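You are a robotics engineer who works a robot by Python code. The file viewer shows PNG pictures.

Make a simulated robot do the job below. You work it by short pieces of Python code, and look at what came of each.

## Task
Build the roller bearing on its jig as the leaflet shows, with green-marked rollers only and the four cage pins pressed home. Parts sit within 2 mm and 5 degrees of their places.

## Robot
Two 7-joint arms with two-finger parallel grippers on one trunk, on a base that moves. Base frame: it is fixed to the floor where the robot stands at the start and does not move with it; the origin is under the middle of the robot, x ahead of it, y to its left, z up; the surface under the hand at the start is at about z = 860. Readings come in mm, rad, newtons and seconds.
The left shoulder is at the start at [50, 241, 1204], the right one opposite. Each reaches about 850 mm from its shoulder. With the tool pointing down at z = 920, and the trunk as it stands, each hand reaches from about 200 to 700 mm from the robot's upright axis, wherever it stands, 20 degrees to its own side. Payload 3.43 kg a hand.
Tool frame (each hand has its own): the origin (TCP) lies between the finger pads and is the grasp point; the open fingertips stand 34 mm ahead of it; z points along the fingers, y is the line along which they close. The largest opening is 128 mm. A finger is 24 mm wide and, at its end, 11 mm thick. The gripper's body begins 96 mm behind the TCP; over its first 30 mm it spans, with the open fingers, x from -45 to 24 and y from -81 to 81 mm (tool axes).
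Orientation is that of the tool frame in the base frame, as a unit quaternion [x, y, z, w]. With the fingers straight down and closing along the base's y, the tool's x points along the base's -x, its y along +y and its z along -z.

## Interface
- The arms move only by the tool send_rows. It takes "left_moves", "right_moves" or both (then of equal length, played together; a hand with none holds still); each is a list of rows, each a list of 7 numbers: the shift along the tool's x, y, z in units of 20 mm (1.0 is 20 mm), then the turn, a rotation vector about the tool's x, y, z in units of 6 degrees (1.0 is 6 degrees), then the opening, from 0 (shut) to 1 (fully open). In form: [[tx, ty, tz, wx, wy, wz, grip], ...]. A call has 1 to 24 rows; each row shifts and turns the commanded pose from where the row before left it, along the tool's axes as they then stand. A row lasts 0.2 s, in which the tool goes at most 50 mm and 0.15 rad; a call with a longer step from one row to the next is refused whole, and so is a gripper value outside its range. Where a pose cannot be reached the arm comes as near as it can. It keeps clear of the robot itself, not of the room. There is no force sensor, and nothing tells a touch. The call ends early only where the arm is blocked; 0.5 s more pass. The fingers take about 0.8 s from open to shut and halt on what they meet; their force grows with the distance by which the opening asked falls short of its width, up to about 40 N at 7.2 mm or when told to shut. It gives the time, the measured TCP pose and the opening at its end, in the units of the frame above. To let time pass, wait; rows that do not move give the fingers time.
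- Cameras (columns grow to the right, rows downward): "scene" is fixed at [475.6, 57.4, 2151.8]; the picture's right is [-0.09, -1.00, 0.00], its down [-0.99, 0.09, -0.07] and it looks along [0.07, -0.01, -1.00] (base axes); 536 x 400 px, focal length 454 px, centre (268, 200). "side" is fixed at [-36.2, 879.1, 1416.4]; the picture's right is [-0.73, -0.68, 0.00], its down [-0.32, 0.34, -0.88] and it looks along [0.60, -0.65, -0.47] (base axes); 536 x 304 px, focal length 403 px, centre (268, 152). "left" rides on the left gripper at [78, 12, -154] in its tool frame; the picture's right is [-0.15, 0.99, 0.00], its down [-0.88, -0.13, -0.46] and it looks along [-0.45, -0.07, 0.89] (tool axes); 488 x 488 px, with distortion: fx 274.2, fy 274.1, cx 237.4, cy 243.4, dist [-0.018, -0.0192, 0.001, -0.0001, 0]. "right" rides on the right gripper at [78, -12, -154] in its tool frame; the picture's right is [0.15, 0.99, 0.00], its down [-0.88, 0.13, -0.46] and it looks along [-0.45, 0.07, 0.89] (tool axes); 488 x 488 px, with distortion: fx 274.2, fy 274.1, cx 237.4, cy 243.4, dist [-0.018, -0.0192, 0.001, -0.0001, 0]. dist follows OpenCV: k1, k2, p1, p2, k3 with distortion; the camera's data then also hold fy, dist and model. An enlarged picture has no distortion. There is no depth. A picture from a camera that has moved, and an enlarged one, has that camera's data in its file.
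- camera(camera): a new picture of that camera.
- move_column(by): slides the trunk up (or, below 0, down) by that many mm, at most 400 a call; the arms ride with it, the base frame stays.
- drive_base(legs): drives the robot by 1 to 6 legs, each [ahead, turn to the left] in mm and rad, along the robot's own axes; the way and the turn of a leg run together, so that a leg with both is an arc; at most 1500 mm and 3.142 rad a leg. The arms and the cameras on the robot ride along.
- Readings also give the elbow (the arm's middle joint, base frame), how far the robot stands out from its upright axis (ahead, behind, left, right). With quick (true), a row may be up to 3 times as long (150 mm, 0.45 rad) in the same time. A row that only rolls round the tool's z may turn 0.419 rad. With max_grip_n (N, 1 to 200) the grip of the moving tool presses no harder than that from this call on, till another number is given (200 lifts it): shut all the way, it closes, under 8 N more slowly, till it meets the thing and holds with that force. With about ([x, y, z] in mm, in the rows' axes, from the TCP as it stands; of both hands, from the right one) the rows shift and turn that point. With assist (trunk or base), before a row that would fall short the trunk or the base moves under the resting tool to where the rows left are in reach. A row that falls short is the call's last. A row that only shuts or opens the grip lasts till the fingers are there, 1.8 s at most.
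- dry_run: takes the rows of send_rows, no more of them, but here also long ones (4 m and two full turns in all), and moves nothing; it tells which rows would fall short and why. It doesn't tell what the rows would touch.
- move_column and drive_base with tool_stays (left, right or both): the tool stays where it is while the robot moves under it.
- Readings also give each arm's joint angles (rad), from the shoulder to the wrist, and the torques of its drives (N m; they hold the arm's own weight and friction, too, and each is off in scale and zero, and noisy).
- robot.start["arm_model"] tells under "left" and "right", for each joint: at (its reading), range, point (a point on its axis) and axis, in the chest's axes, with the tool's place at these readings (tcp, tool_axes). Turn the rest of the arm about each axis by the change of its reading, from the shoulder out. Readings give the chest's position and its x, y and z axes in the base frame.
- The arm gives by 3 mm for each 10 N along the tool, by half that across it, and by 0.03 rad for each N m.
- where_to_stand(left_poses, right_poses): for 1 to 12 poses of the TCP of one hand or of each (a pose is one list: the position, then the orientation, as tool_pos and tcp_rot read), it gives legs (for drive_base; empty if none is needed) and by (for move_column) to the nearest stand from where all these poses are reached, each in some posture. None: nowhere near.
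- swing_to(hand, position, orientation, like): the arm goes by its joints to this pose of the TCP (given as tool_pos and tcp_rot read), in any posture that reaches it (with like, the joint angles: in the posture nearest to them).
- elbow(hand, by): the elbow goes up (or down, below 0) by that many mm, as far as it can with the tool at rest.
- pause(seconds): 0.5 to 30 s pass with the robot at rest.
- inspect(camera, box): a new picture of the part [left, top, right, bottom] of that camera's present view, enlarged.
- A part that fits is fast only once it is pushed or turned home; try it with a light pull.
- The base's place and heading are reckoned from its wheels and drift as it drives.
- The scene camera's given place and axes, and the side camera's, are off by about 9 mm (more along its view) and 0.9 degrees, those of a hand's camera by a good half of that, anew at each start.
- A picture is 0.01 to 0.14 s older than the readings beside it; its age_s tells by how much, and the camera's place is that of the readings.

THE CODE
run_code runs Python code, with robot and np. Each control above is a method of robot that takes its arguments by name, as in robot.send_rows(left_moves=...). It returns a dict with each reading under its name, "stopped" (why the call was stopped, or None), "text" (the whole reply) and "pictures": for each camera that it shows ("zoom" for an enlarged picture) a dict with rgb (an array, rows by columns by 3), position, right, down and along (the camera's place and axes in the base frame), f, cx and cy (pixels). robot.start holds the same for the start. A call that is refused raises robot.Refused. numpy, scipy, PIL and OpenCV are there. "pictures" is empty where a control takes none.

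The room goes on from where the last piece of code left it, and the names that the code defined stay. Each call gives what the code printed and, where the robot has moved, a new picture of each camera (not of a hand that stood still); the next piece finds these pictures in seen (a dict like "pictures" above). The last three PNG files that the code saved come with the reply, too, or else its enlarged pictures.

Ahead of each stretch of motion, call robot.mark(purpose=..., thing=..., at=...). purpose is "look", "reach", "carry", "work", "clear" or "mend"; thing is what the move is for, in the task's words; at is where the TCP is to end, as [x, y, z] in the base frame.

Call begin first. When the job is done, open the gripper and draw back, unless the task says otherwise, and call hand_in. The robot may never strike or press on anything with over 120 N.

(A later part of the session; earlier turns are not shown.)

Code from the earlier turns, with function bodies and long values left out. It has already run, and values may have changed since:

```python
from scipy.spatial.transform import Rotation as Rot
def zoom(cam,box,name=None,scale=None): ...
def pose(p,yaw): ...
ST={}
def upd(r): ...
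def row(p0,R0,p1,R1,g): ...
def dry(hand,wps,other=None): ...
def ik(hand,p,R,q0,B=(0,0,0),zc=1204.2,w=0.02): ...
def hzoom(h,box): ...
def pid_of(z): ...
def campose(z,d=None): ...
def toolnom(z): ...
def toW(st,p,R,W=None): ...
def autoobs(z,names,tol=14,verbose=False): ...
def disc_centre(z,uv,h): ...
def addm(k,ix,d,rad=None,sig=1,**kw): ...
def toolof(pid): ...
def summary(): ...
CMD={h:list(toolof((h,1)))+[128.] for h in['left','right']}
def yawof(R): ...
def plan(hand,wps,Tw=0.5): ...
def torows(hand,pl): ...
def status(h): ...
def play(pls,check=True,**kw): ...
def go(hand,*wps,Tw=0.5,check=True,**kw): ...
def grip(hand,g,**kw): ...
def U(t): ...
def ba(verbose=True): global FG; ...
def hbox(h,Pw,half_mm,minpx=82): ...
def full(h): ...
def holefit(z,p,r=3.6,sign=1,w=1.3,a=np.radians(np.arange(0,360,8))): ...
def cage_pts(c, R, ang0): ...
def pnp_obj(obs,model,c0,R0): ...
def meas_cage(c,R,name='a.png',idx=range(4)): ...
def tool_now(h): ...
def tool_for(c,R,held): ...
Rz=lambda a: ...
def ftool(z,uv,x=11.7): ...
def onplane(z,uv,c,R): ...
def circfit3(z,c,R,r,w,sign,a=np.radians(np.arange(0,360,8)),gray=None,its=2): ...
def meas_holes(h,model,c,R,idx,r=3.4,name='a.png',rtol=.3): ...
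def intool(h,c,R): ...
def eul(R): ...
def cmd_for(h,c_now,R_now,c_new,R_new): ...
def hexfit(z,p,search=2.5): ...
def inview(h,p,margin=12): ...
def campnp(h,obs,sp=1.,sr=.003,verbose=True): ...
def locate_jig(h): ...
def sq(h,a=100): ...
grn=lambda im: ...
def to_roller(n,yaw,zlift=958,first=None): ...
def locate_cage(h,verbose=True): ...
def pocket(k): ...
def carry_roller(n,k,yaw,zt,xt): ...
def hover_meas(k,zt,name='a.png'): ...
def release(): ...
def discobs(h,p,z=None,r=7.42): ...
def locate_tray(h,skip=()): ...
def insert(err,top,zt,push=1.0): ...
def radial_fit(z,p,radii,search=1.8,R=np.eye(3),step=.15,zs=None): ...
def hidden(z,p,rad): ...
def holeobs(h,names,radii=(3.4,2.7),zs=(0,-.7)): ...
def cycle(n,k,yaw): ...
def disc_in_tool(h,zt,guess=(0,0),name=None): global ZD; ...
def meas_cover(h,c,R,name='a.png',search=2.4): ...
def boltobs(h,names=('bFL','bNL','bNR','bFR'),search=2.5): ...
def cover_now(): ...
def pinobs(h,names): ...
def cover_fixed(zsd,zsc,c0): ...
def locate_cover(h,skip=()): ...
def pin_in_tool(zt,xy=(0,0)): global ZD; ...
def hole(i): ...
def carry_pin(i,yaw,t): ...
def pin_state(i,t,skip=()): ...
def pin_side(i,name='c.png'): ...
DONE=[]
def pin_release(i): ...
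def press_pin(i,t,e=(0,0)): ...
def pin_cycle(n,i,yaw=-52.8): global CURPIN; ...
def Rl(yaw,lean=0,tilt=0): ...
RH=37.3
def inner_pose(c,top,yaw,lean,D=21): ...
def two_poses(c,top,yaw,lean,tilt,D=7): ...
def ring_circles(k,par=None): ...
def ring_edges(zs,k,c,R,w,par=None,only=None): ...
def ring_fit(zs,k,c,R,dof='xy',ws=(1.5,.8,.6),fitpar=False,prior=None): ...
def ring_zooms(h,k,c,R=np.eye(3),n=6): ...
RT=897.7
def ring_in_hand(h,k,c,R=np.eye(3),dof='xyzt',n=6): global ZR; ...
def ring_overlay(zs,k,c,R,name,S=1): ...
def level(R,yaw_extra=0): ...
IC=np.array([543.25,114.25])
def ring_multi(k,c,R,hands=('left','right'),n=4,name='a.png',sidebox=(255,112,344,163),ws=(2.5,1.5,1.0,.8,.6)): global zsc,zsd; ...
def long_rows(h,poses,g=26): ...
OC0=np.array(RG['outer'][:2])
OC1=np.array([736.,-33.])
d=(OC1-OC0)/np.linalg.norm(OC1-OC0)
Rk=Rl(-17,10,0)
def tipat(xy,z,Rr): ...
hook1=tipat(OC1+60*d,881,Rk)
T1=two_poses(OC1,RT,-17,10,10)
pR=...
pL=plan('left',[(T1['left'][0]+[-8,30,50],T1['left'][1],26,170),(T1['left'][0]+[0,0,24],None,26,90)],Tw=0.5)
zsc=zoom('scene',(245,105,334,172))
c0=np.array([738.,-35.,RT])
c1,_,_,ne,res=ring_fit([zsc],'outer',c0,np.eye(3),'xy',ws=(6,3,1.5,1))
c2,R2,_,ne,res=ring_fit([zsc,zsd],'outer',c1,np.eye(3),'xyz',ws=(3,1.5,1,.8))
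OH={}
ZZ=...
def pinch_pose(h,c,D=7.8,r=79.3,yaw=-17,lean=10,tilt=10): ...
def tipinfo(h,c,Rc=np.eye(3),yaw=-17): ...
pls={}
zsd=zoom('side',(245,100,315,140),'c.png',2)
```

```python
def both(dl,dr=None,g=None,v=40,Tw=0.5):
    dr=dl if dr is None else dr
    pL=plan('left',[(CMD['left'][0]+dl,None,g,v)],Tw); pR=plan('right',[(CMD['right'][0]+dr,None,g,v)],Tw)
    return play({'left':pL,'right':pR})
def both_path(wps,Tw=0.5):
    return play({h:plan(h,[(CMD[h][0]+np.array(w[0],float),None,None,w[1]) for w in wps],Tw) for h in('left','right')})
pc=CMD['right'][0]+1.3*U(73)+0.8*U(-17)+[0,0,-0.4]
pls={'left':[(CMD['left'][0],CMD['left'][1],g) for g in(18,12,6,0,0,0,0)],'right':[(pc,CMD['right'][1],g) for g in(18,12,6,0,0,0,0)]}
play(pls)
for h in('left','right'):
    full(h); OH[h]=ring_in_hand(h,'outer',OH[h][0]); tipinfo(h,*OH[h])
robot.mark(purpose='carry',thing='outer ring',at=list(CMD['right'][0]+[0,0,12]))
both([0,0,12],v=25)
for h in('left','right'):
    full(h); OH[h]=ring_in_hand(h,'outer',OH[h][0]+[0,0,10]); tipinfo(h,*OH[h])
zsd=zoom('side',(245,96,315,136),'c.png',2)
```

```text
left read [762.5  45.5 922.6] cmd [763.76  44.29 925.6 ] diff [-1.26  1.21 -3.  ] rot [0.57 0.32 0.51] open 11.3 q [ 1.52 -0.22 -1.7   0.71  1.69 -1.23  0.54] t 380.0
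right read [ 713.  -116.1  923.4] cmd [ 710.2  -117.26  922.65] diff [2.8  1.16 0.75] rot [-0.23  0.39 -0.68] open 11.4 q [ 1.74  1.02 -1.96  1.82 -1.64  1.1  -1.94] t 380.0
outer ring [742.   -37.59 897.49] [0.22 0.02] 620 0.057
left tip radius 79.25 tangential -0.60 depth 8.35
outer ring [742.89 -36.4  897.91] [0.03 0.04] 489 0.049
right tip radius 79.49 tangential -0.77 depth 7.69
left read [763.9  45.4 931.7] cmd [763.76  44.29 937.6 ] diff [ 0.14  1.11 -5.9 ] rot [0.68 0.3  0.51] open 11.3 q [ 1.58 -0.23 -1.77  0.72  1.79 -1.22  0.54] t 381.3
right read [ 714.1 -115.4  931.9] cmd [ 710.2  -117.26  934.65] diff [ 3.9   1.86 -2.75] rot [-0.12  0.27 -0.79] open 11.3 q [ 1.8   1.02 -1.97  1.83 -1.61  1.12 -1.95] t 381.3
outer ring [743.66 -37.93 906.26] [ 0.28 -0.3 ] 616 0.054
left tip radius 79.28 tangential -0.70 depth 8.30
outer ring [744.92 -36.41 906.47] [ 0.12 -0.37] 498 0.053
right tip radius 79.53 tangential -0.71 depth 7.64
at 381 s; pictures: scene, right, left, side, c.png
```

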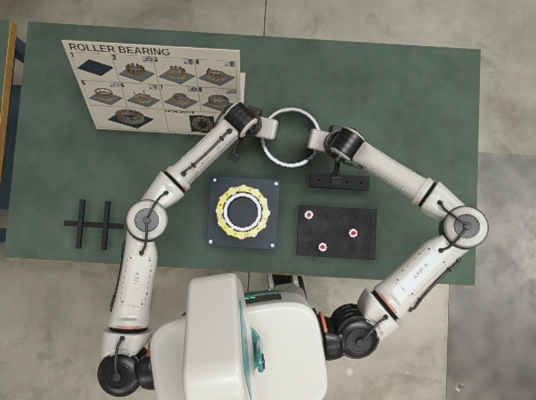

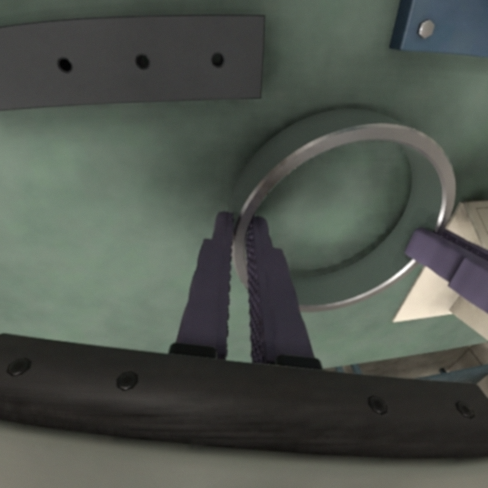

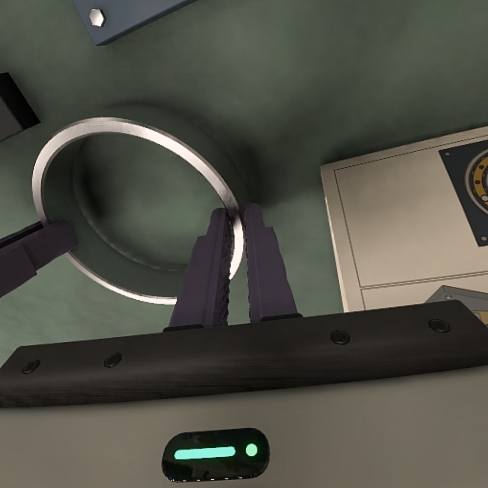

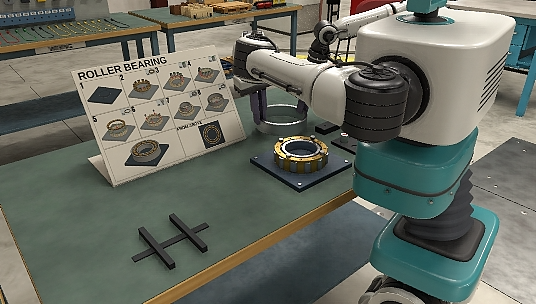

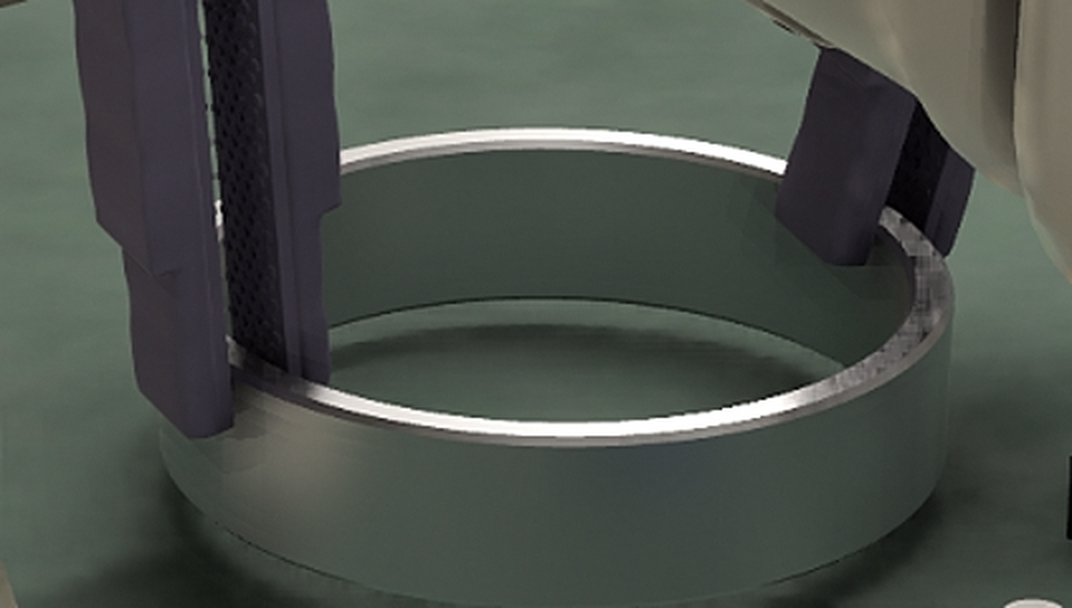

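```python
cm=(OH['left'][0]+OH['right'][0])/2; dx,dy=IC[0]-cm[0],IC[1]-cm[1]; print(cm,dx,dy)
robot.mark(purpose='carry',thing='outer ring',at=list(CMD['right'][0]+[dx,dy,60]))
both_path([((0,0,28),70),((0.12*dx,0.12*dy,63),80),((0.9*dx,0.9*dy,63),100),((dx,dy,60),60)],Tw=0.7)
c=np.array([IC[0],IC[1],cm[2]+60]); 
for h in('left','right'):
    full(h); OH[h]=ring_in_hand(h,'outer',c); tipinfo(h,*OH[h])
c,R=ring_multi('outer',OH['right'][0],OH['right'][1],n=6,sidebox=(250,110,350,167))
```

```text
[744.29 -37.17 906.37] -201.0422160323733 151.41939763797978
left read [562.  199.6 996.4] cmd [562.72 195.71 997.6 ] diff [-0.72  3.89 -1.2 ] rot [-0.04  0.01  0.01] open 11.4 q [ 1.85  0.57 -1.79  2.11  1.66 -1.16  1.12] t 386.0
right read [511.5  37.3 996.4] cmd [509.16  34.16 994.65] diff [2.34 3.14 1.75] rot [ 0.09  0.13 -0.77] open 11.4 q [ 1.96  0.71 -1.83  2.48 -1.64  1.29 -0.99] t 386.0
outer ring [541.16 114.38 966.6 ] [-0.41 -0.57] 339 0.047
left tip radius 80.67 tangential 0.48 depth 3.76
outer ring [543.65 115.07 966.5 ] [0.33 0.59] 137 0.096
right tip radius 78.02 tangential -2.47 depth 2.99
pnp n=8 shift [ 0.71  0.71 -0.26] [0.03 0.02 0.17] res 0.55 tool-cmd [-0.51  4.05 -2.44]
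pnp n=6 shift [-0.23  0.1  -0.67] [-0.02  0.02  0.08] res 0.85 tool-cmd [1.75 3.31 0.98]
outer top [542.33 116.82 967.96] bottom [542.51 116.92 930.66] tilt [-0.27 -0.16] 1013 0.121
at 386 s; pictures: scene, right, left, side, c.png, a.png
```

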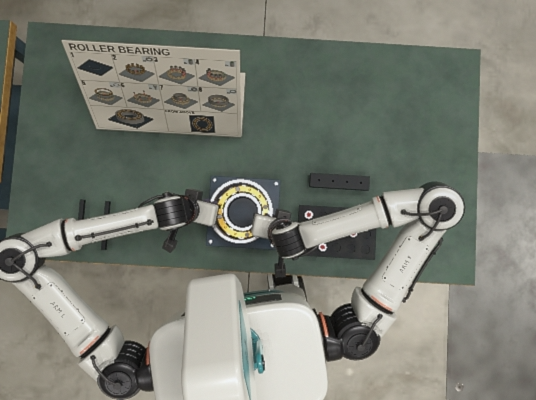

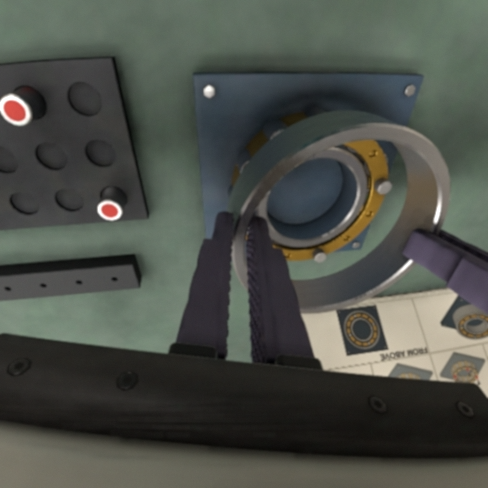

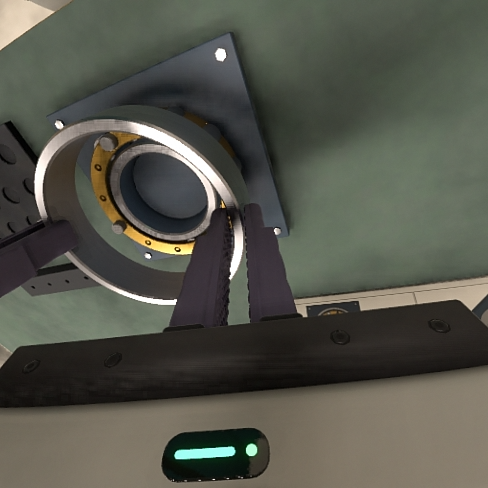

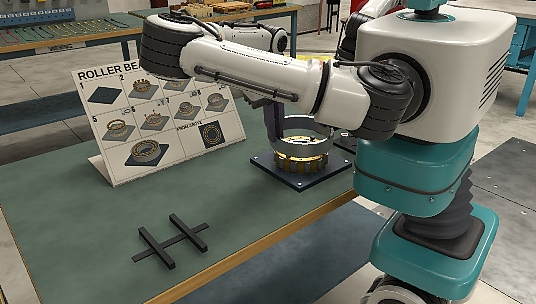

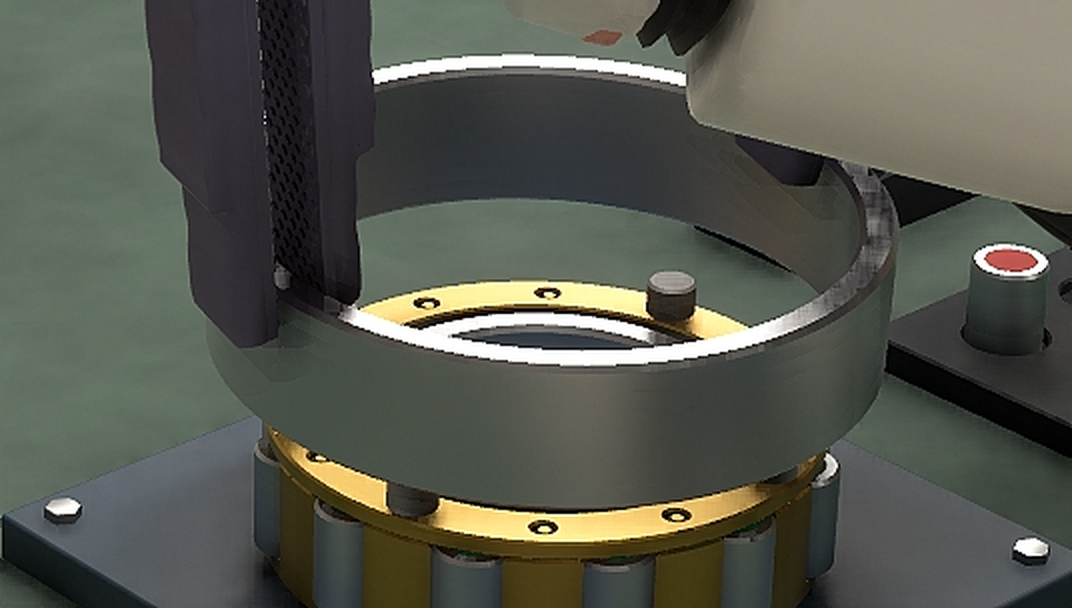

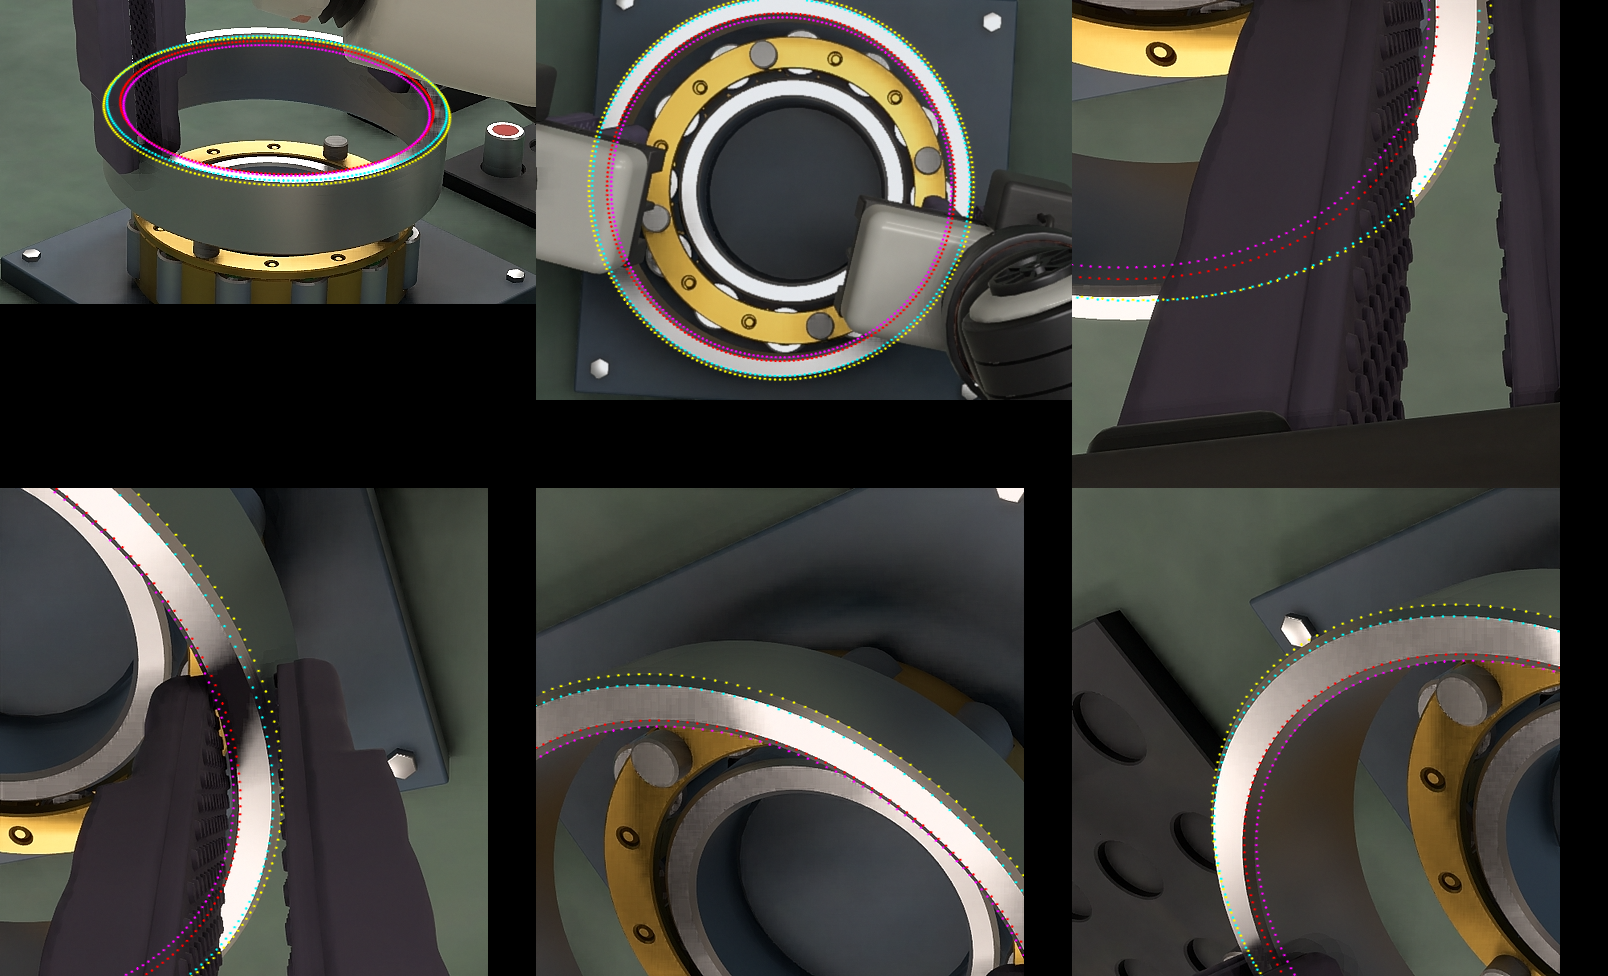

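```python
def ring_guess():
    t={h:tool_now(h)[0]+tool_now(h)[1]@[0,0,34] for h in('left','right')}
    return (t['left']+t['right'])/2+[0,0,8.0]+0.7*U(-17)
g=ring_guess(); print(g)
for h in('left','right'):
    OH[h]=ring_in_hand(h,'outer',g); tipinfo(h,*OH[h])
c,R=ring_multi('outer',OH['left'][0],OH['left'][1],n=6,sidebox=(250,108,350,165))
```

```text
[542.81 116.72 970.42]
outer ring [542.36 116.7  968.51] [ 0.09 -1.36] 402 0.073
left tip radius 79.32 tangential 0.43 depth 7.00
outer ring [541.6  117.25 970.38] [ 0.52 -0.16] 255 0.091
right tip radius 79.45 tangential -0.25 depth 6.97
pnp n=8 shift [ 0.71  0.64 -0.34] [0.03 0.02 0.18] res 0.61 tool-cmd [-0.49  3.99 -2.51]
pnp n=6 shift [-0.26  0.07 -0.67] [-0.02  0.01  0.08] res 0.9 tool-cmd [1.73 3.3  1.  ]
outer top [542.35 116.81 968.59] bottom [543.13 116.84 931.3 ] tilt [-1.21 -0.06] 1165 0.1
at 386 s; pictures: c.png, a.png
```

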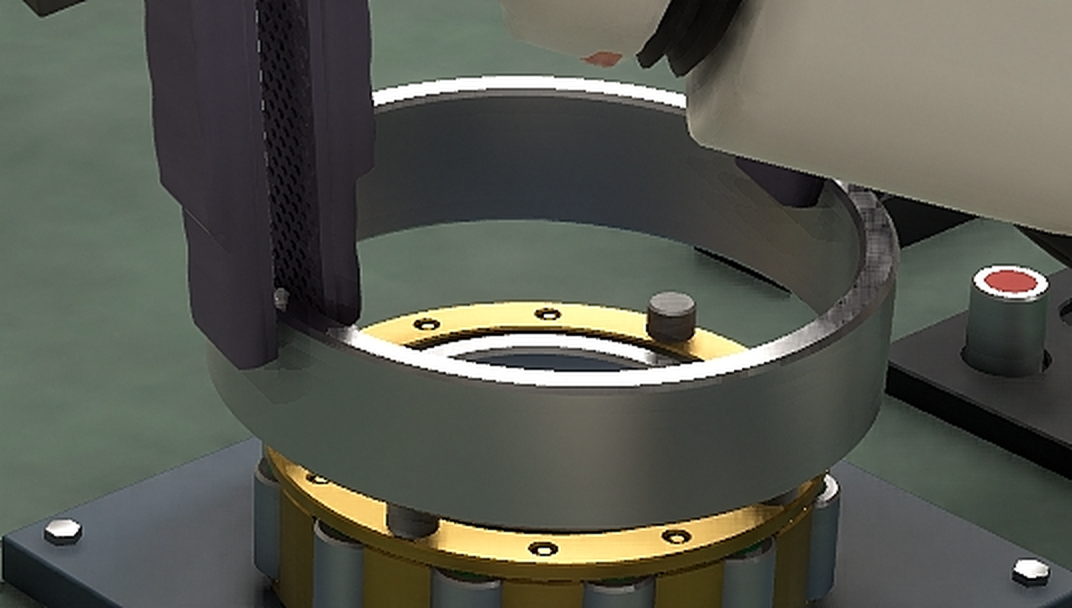

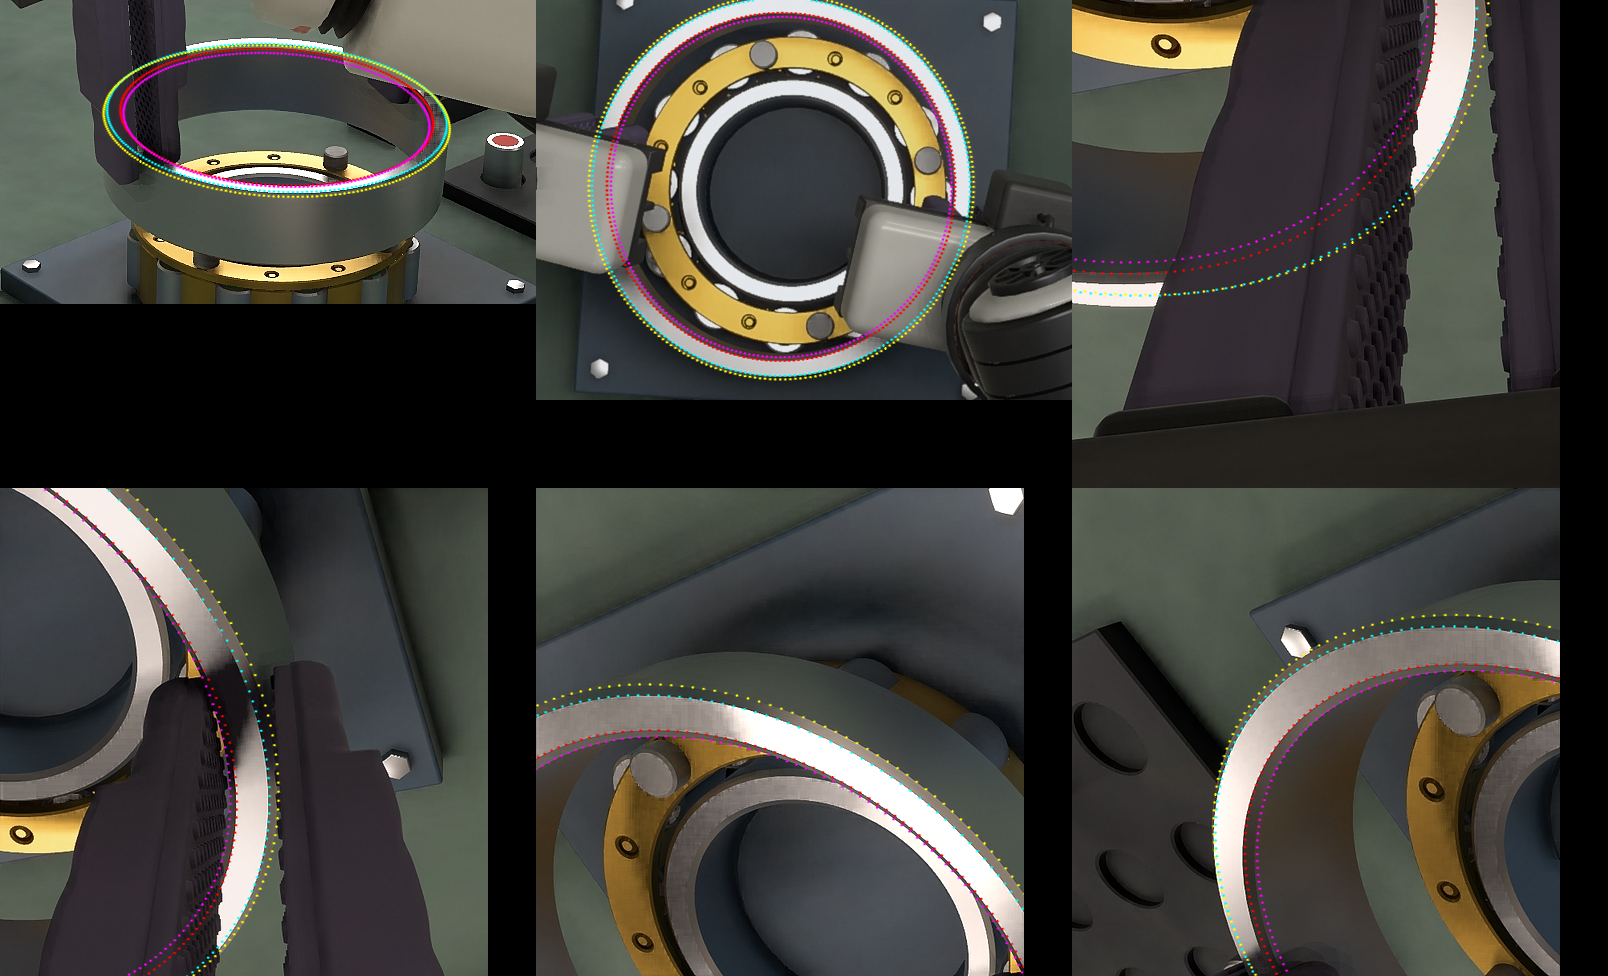

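```python
ZS=[zsd,zsc]
for h in('left','right'): ZS+=ring_zooms(h,'outer',g,np.eye(3),6)
best=None
for a in(-1.5,-2.5,-3.5,-4.5):
    R0=Rot.from_rotvec(np.radians(a)*U(73)).as_matrix()
    c1,R1,_,ne,res=ring_fit(ZS,'outer',g+[-.4,0,-.5],R0,'xyzt',ws=(2.5,2,1.5,1.0,.8,.6))
    print(a,c1,np.degrees(R1[:2,2]),ne,round(res,3))
    if best is None or ne>best[0]: best=(ne,c1,R1)
c,R=best[1:]; print('bottom',c-RH*R[:,2])
ring_overlay(ZS[:6],'outer',c,R,'a.png')
for h in('left','right'): tipinfo(h,c,R)
```

```text
-1.5 [542.32 116.82 969.83] [-2.08  0.75] 1709 0.099
-2.5 [542.32 116.82 969.83] [-2.08  0.75] 1709 0.099
-3.5 [542.32 116.82 969.83] [-2.08  0.75] 1709 0.099
-4.5 [542.32 116.82 969.83] [-2.08  0.75] 1708 0.099
bottom [543.67 116.34 932.56]
left tip radius 79.23 tangential 0.40 depth 7.59
right tip radius 79.19 tangential -1.35 depth 7.27
at 386 s; pictures: a.png
```

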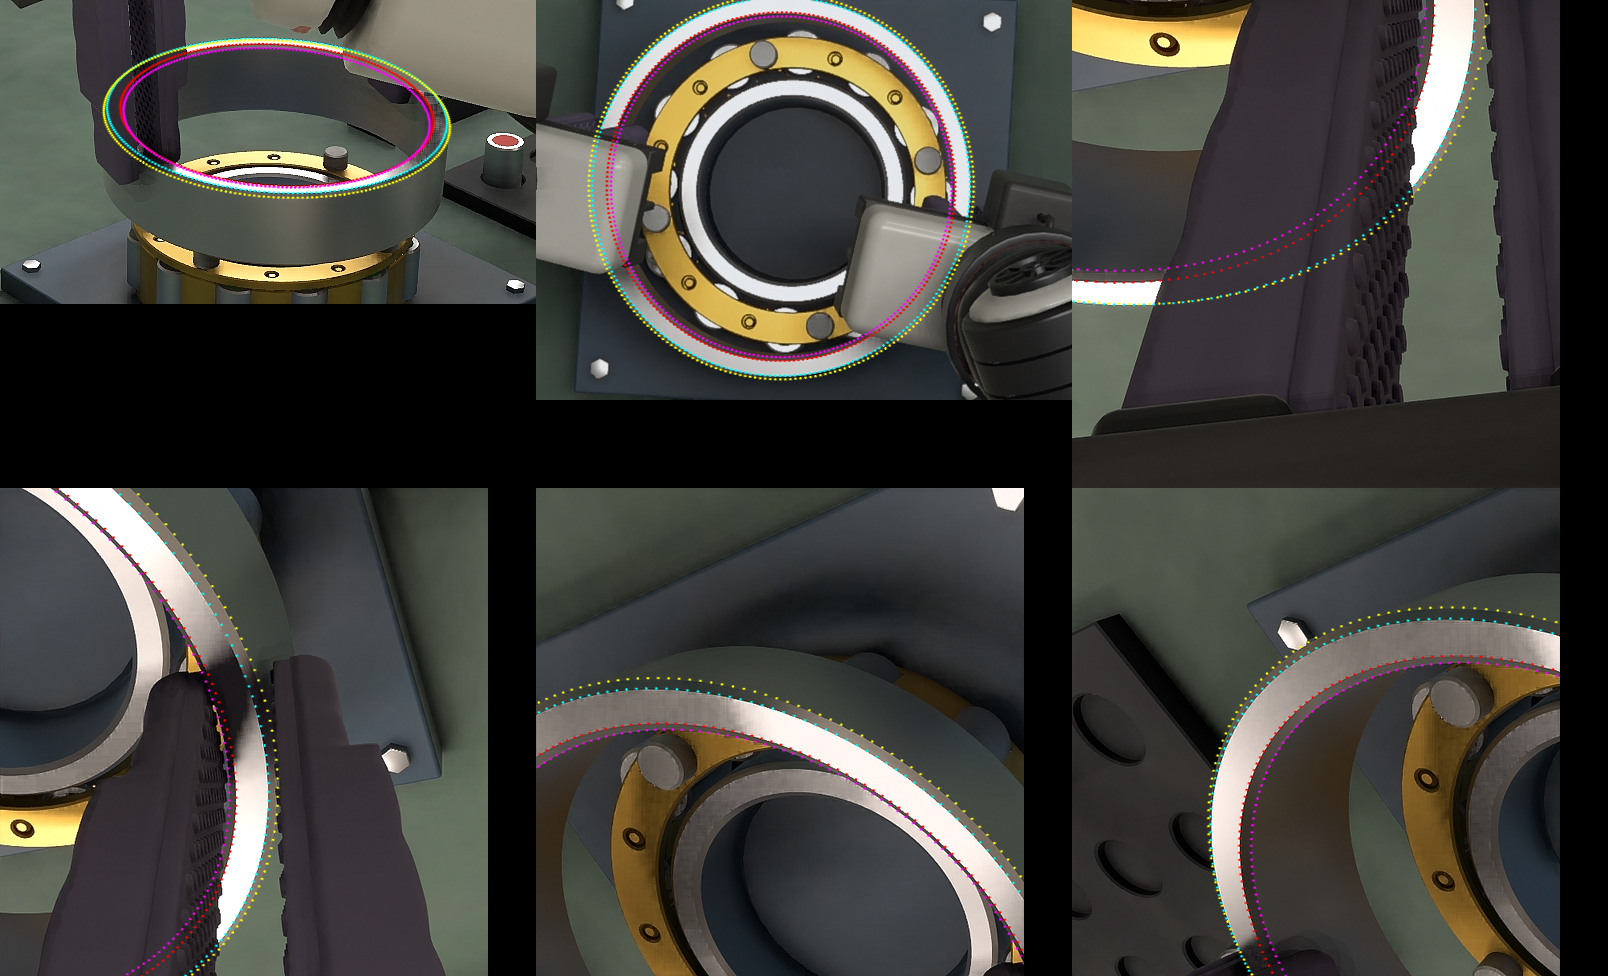

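```python
OCT=np.array([543.4,114.3])
def move_ring(c,R,targets,Tw=0.5):
    pls={}
    for h in('left','right'):
        pls[h]=plan(h,[(*cmd_for(h,c,R,np.array(t[0],float),t[1]),None,t[2]) for t in targets],Tw)
    return play(pls)
def fit_outer(g,R0=np.eye(3),name='a.png',sidebox=(250,118,350,175)):
    global ZS,zsd,zsc
    zsd=zoom('side',sidebox,'c.png',2); zsc=zoom('scene',(196,176,293,249)); ZS=[zsd,zsc]
    for h in('left','right'): locate_cover(h,DONE)
    if g is None: g=ring_guess()+[0,0,-.6]
    for h in('left','right'): ZS+=ring_zooms(h,'outer',g,np.eye(3),6)
    best=None
    for a in(0,-1.5,1.5):
        c1,R1,_,ne,res=ring_fit(ZS,'outer',g,Rot.from_rotvec(np.radians(a)*U(73)).as_matrix()@R0,'xyzt',ws=(2.5,2,1.5,1.0,.8,.6))
        if best is None or ne>best[0]: best=(ne,c1,R1,res)
    ne,c1,R1,res=best; print('top',c1,'bottom',c1-RH*R1[:,2],'tilt',np.degrees(R1[:2,2]),ne,round(res,3))
    ring_overlay(ZS[:6],'outer',c1,R1,name)
    for h in('left','right'): tipinfo(h,c1,R1)
    return c1,R1
I3=np.eye(3)
move_ring(c,R,[((*OCT,961),I3,20),((*OCT,946.5),I3,22)])
c,R=fit_outer(None)
```

```text
left read [564.6 195.7 973.1] cmd [564.82 192.82 974.53] diff [-0.22  2.88 -1.43] rot [ 0.11 -0.11 -0.  ] open 11.5 q [ 1.81  0.53 -1.81  2.06  1.65 -1.16  1.11] t 388.3
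right read [515.3  32.4 971.1] cmd [511.14  31.32 971.42] diff [ 4.16  1.08 -0.32] rot [-0.26  0.1  -0.81] open 11.2 q [ 1.89  0.73 -1.88  2.46 -1.7   1.25 -1.02] t 388.3
pnp n=5 shift [ 0.12  0.75 -0.29] [ 0.08 -0.    0.07] res 0.29 tool-cmd [-0.8   3.59 -2.08]
pnp n=6 shift [-0.63  1.38 -0.37] [0.04 0.03 0.04] res 0.9 tool-cmd [ 3.12  2.51 -0.43]
top [543.85 113.69 945.69] bottom [544.14 113.93 908.39] tilt [-0.44 -0.37] 1717 0.089
left tip radius 79.27 tangential -0.39 depth 7.12
right tip radius 79.30 tangential -0.45 depth 7.22
at 388 s; pictures: scene, right, left, side, c.png, a.png
```

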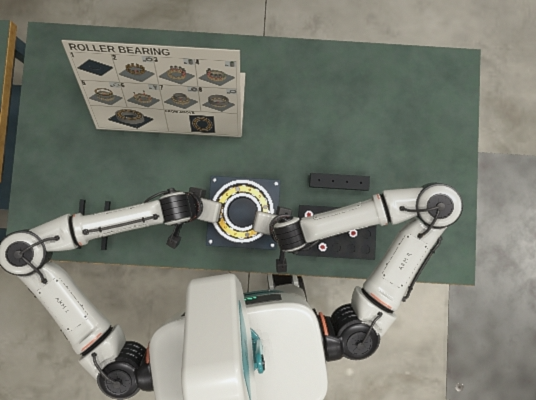

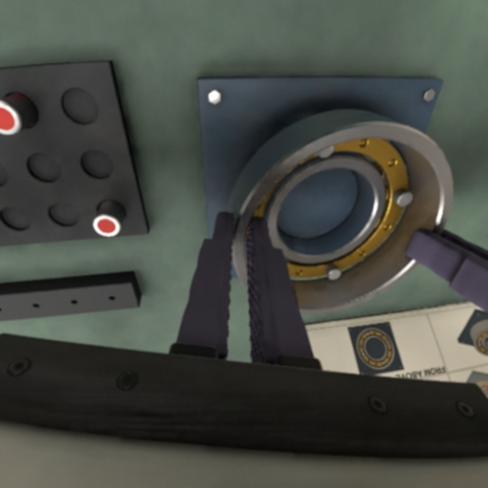

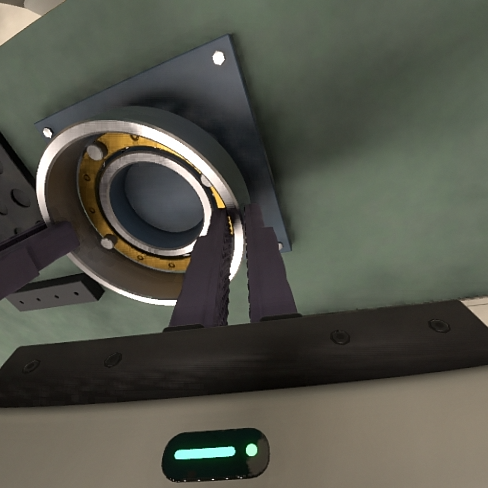

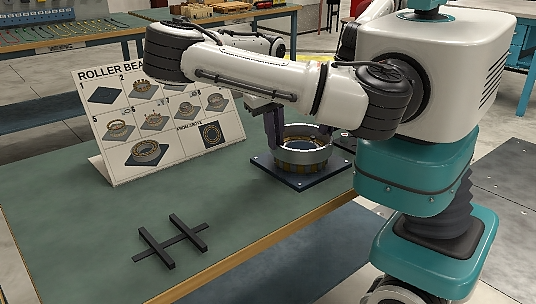

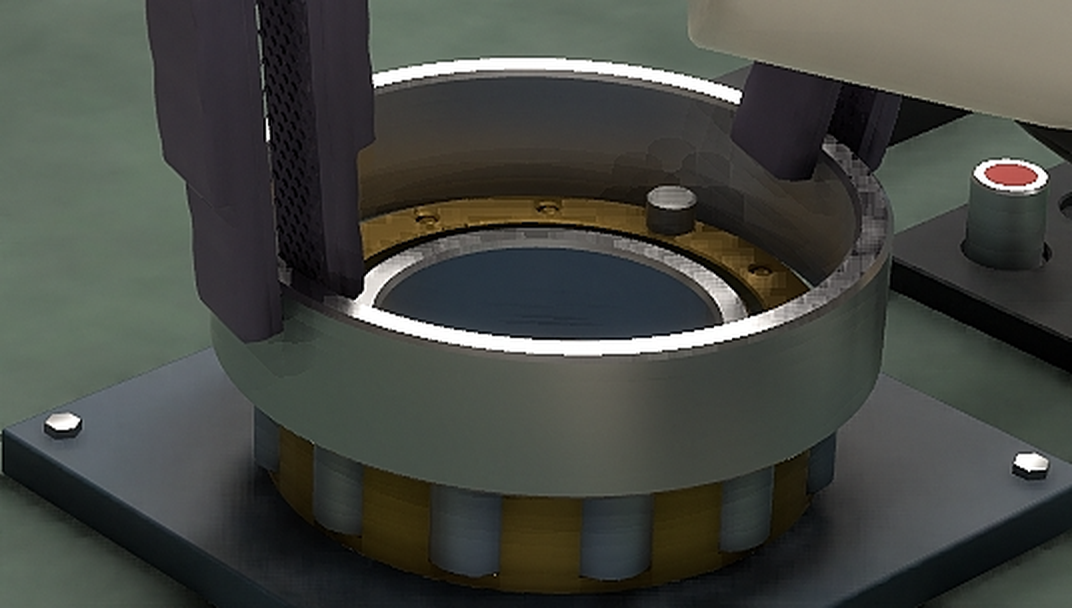

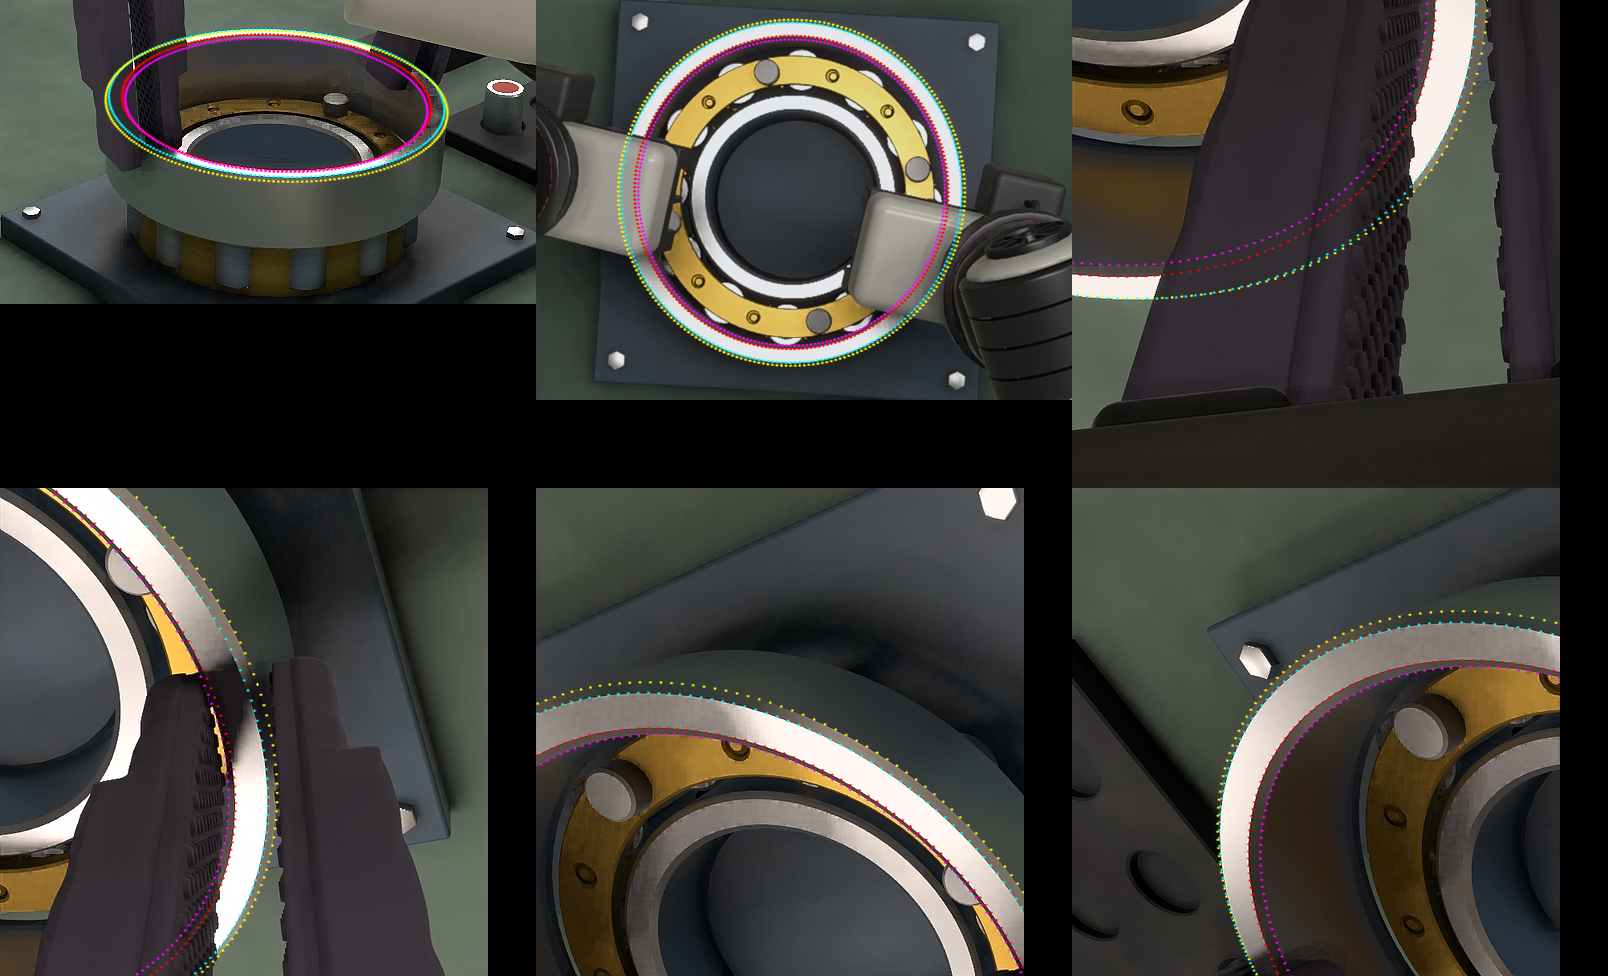

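```python
move_ring(c,R,[((*OCT,944.5),I3,5),((*OCT,935),I3,12)])
c,R=fit_outer(None)
print(ST['left']['tau'],ST['right']['tau'])
```

```text
left read [563.4 196.9 961. ] cmd [564.58 193.62 963.17] diff [-1.18  3.28 -2.17] rot [ 0.1  -0.02  0.03] open 11.8 q [ 1.78  0.54 -1.82  2.06  1.63 -1.14  1.11] t 390.2
right read [514.4  33.6 962.4] cmd [510.91  32.09 961.52] diff [3.49 1.51 0.88] rot [-0.08  0.02 -0.68] open 10.9 q [ 1.86  0.73 -1.89  2.45 -1.73  1.25 -1.02] t 390.2
pnp n=6 shift [0.2  1.58 0.7 ] [-0.11 -0.03  0.1 ] res 10.2 tool-cmd [-1.89  3.98 -1.26]
pnp n=7 shift [ 0.07  0.79 -0.08] [-0.01 -0.04  0.16] res 0.84 tool-cmd [3.21 2.2  0.52]
top [542.88 114.37 935.71] bottom [543.13 114.29 898.41] tilt [-0.38  0.11] 1728 0.079
left tip radius 79.33 tangential -1.07 depth 6.97
right tip radius 79.40 tangential 0.28 depth 6.91
[12.12  0.98  8.01 -2.63 -0.07  0.18 -0.48] [11.92 -0.75  6.02 -0.51 -0.63 -0.08 -0.34]
at 390 s; pictures: scene, right, left, side, c.png, a.png
```

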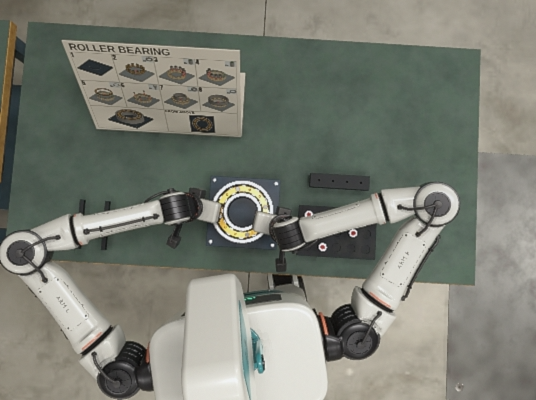

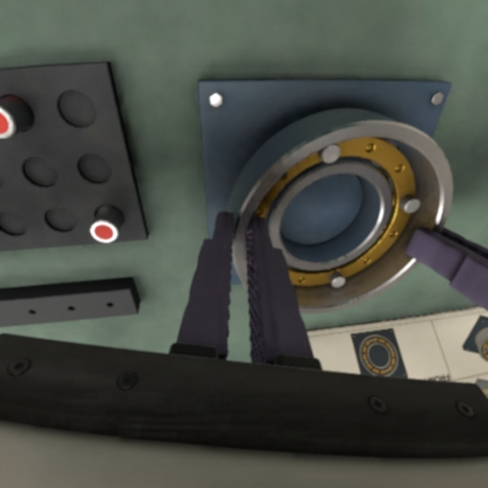

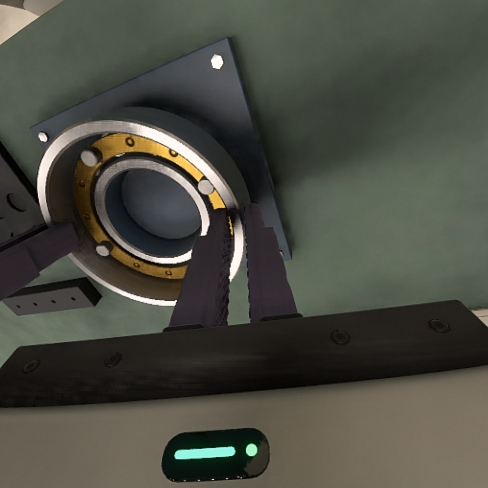

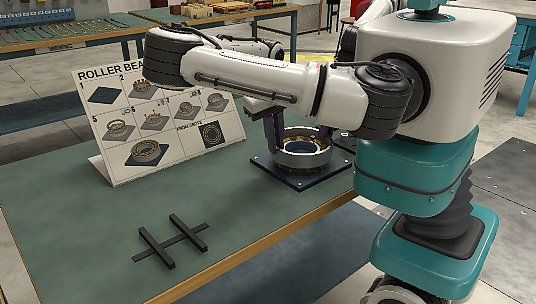

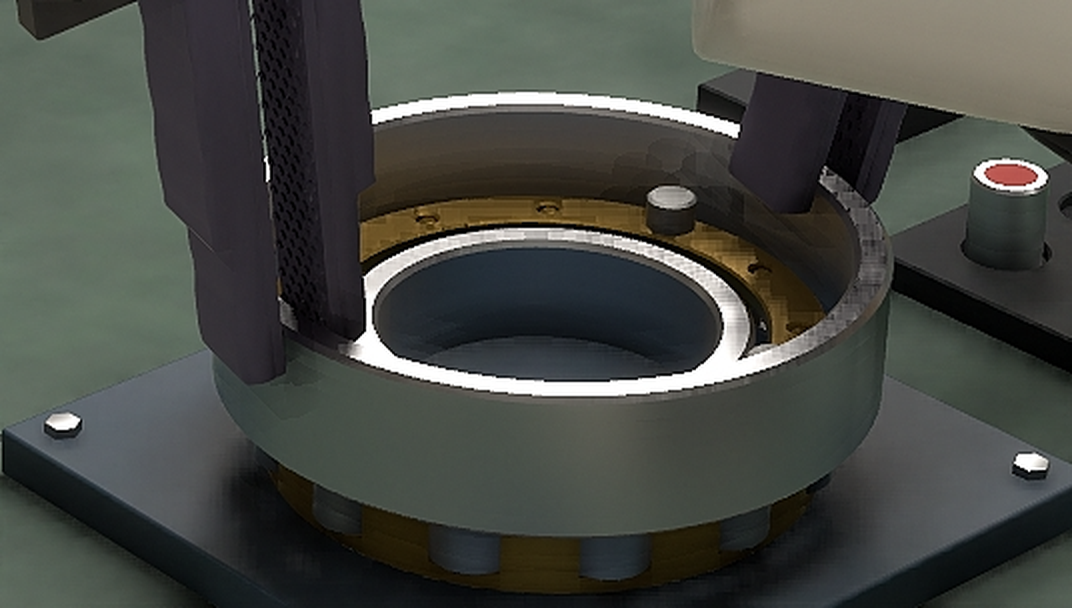

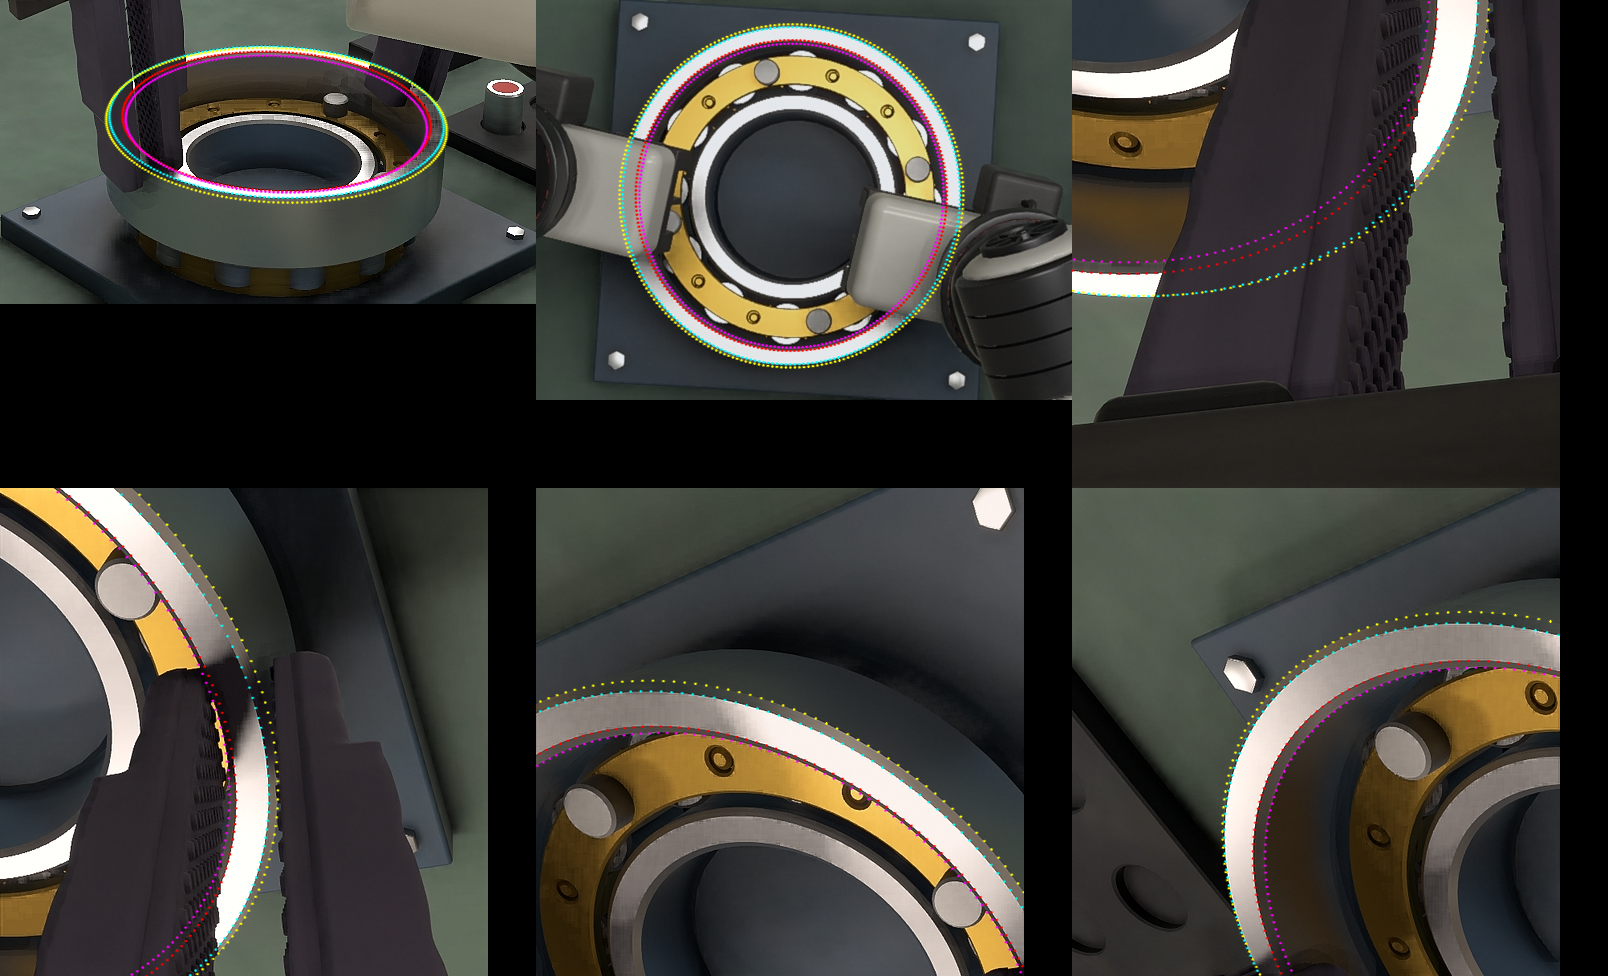

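```python
move_ring(c,R,[((543.25,114.3,920.2),I3,14)])
c,R=fit_outer(None)
print(ST['left']['tau'],ST['right']['tau'])
```

```text
left read [563.4 195.3 945.6] cmd [565.13 193.49 947.67] diff [-1.73  1.81 -2.07] rot [0.31 0.27 0.22] open 11.2 q [ 1.75  0.52 -1.84  2.04  1.6  -1.13  1.11] t 392.3
right read [513.8  32.8 945.1] cmd [511.45  31.97 946.06] diff [ 2.35  0.83 -0.96] rot [ 0.13  0.39 -0.49] open 11.2 q [ 1.82  0.73 -1.92  2.45 -1.79  1.23 -1.02] t 392.3
pnp n=7 shift [-0.04  0.55  0.21] [0.17 0.02 0.14] res 0.55 tool-cmd [-1.34  2.74 -1.69]
pnp n=7 shift [0.09 0.38 0.27] [0.03 0.09 0.17] res 1.25 tool-cmd [ 2.49  1.44 -0.48]
top [542.84 113.45 919.4 ] bottom [543.18 113.5  882.1 ] tilt [-0.52 -0.07] 1723 0.09
left tip radius 79.38 tangential -0.26 depth 6.97
right tip radius 79.35 tangential -0.35 depth 6.80
[12.09  1.44  8.04 -2.03 -0.12  0.34 -0.51] [12.75 -0.12  6.42  0.7  -0.58  0.04 -0.35]
at 392 s; pictures: scene, right, left, side, c.png, a.png
```

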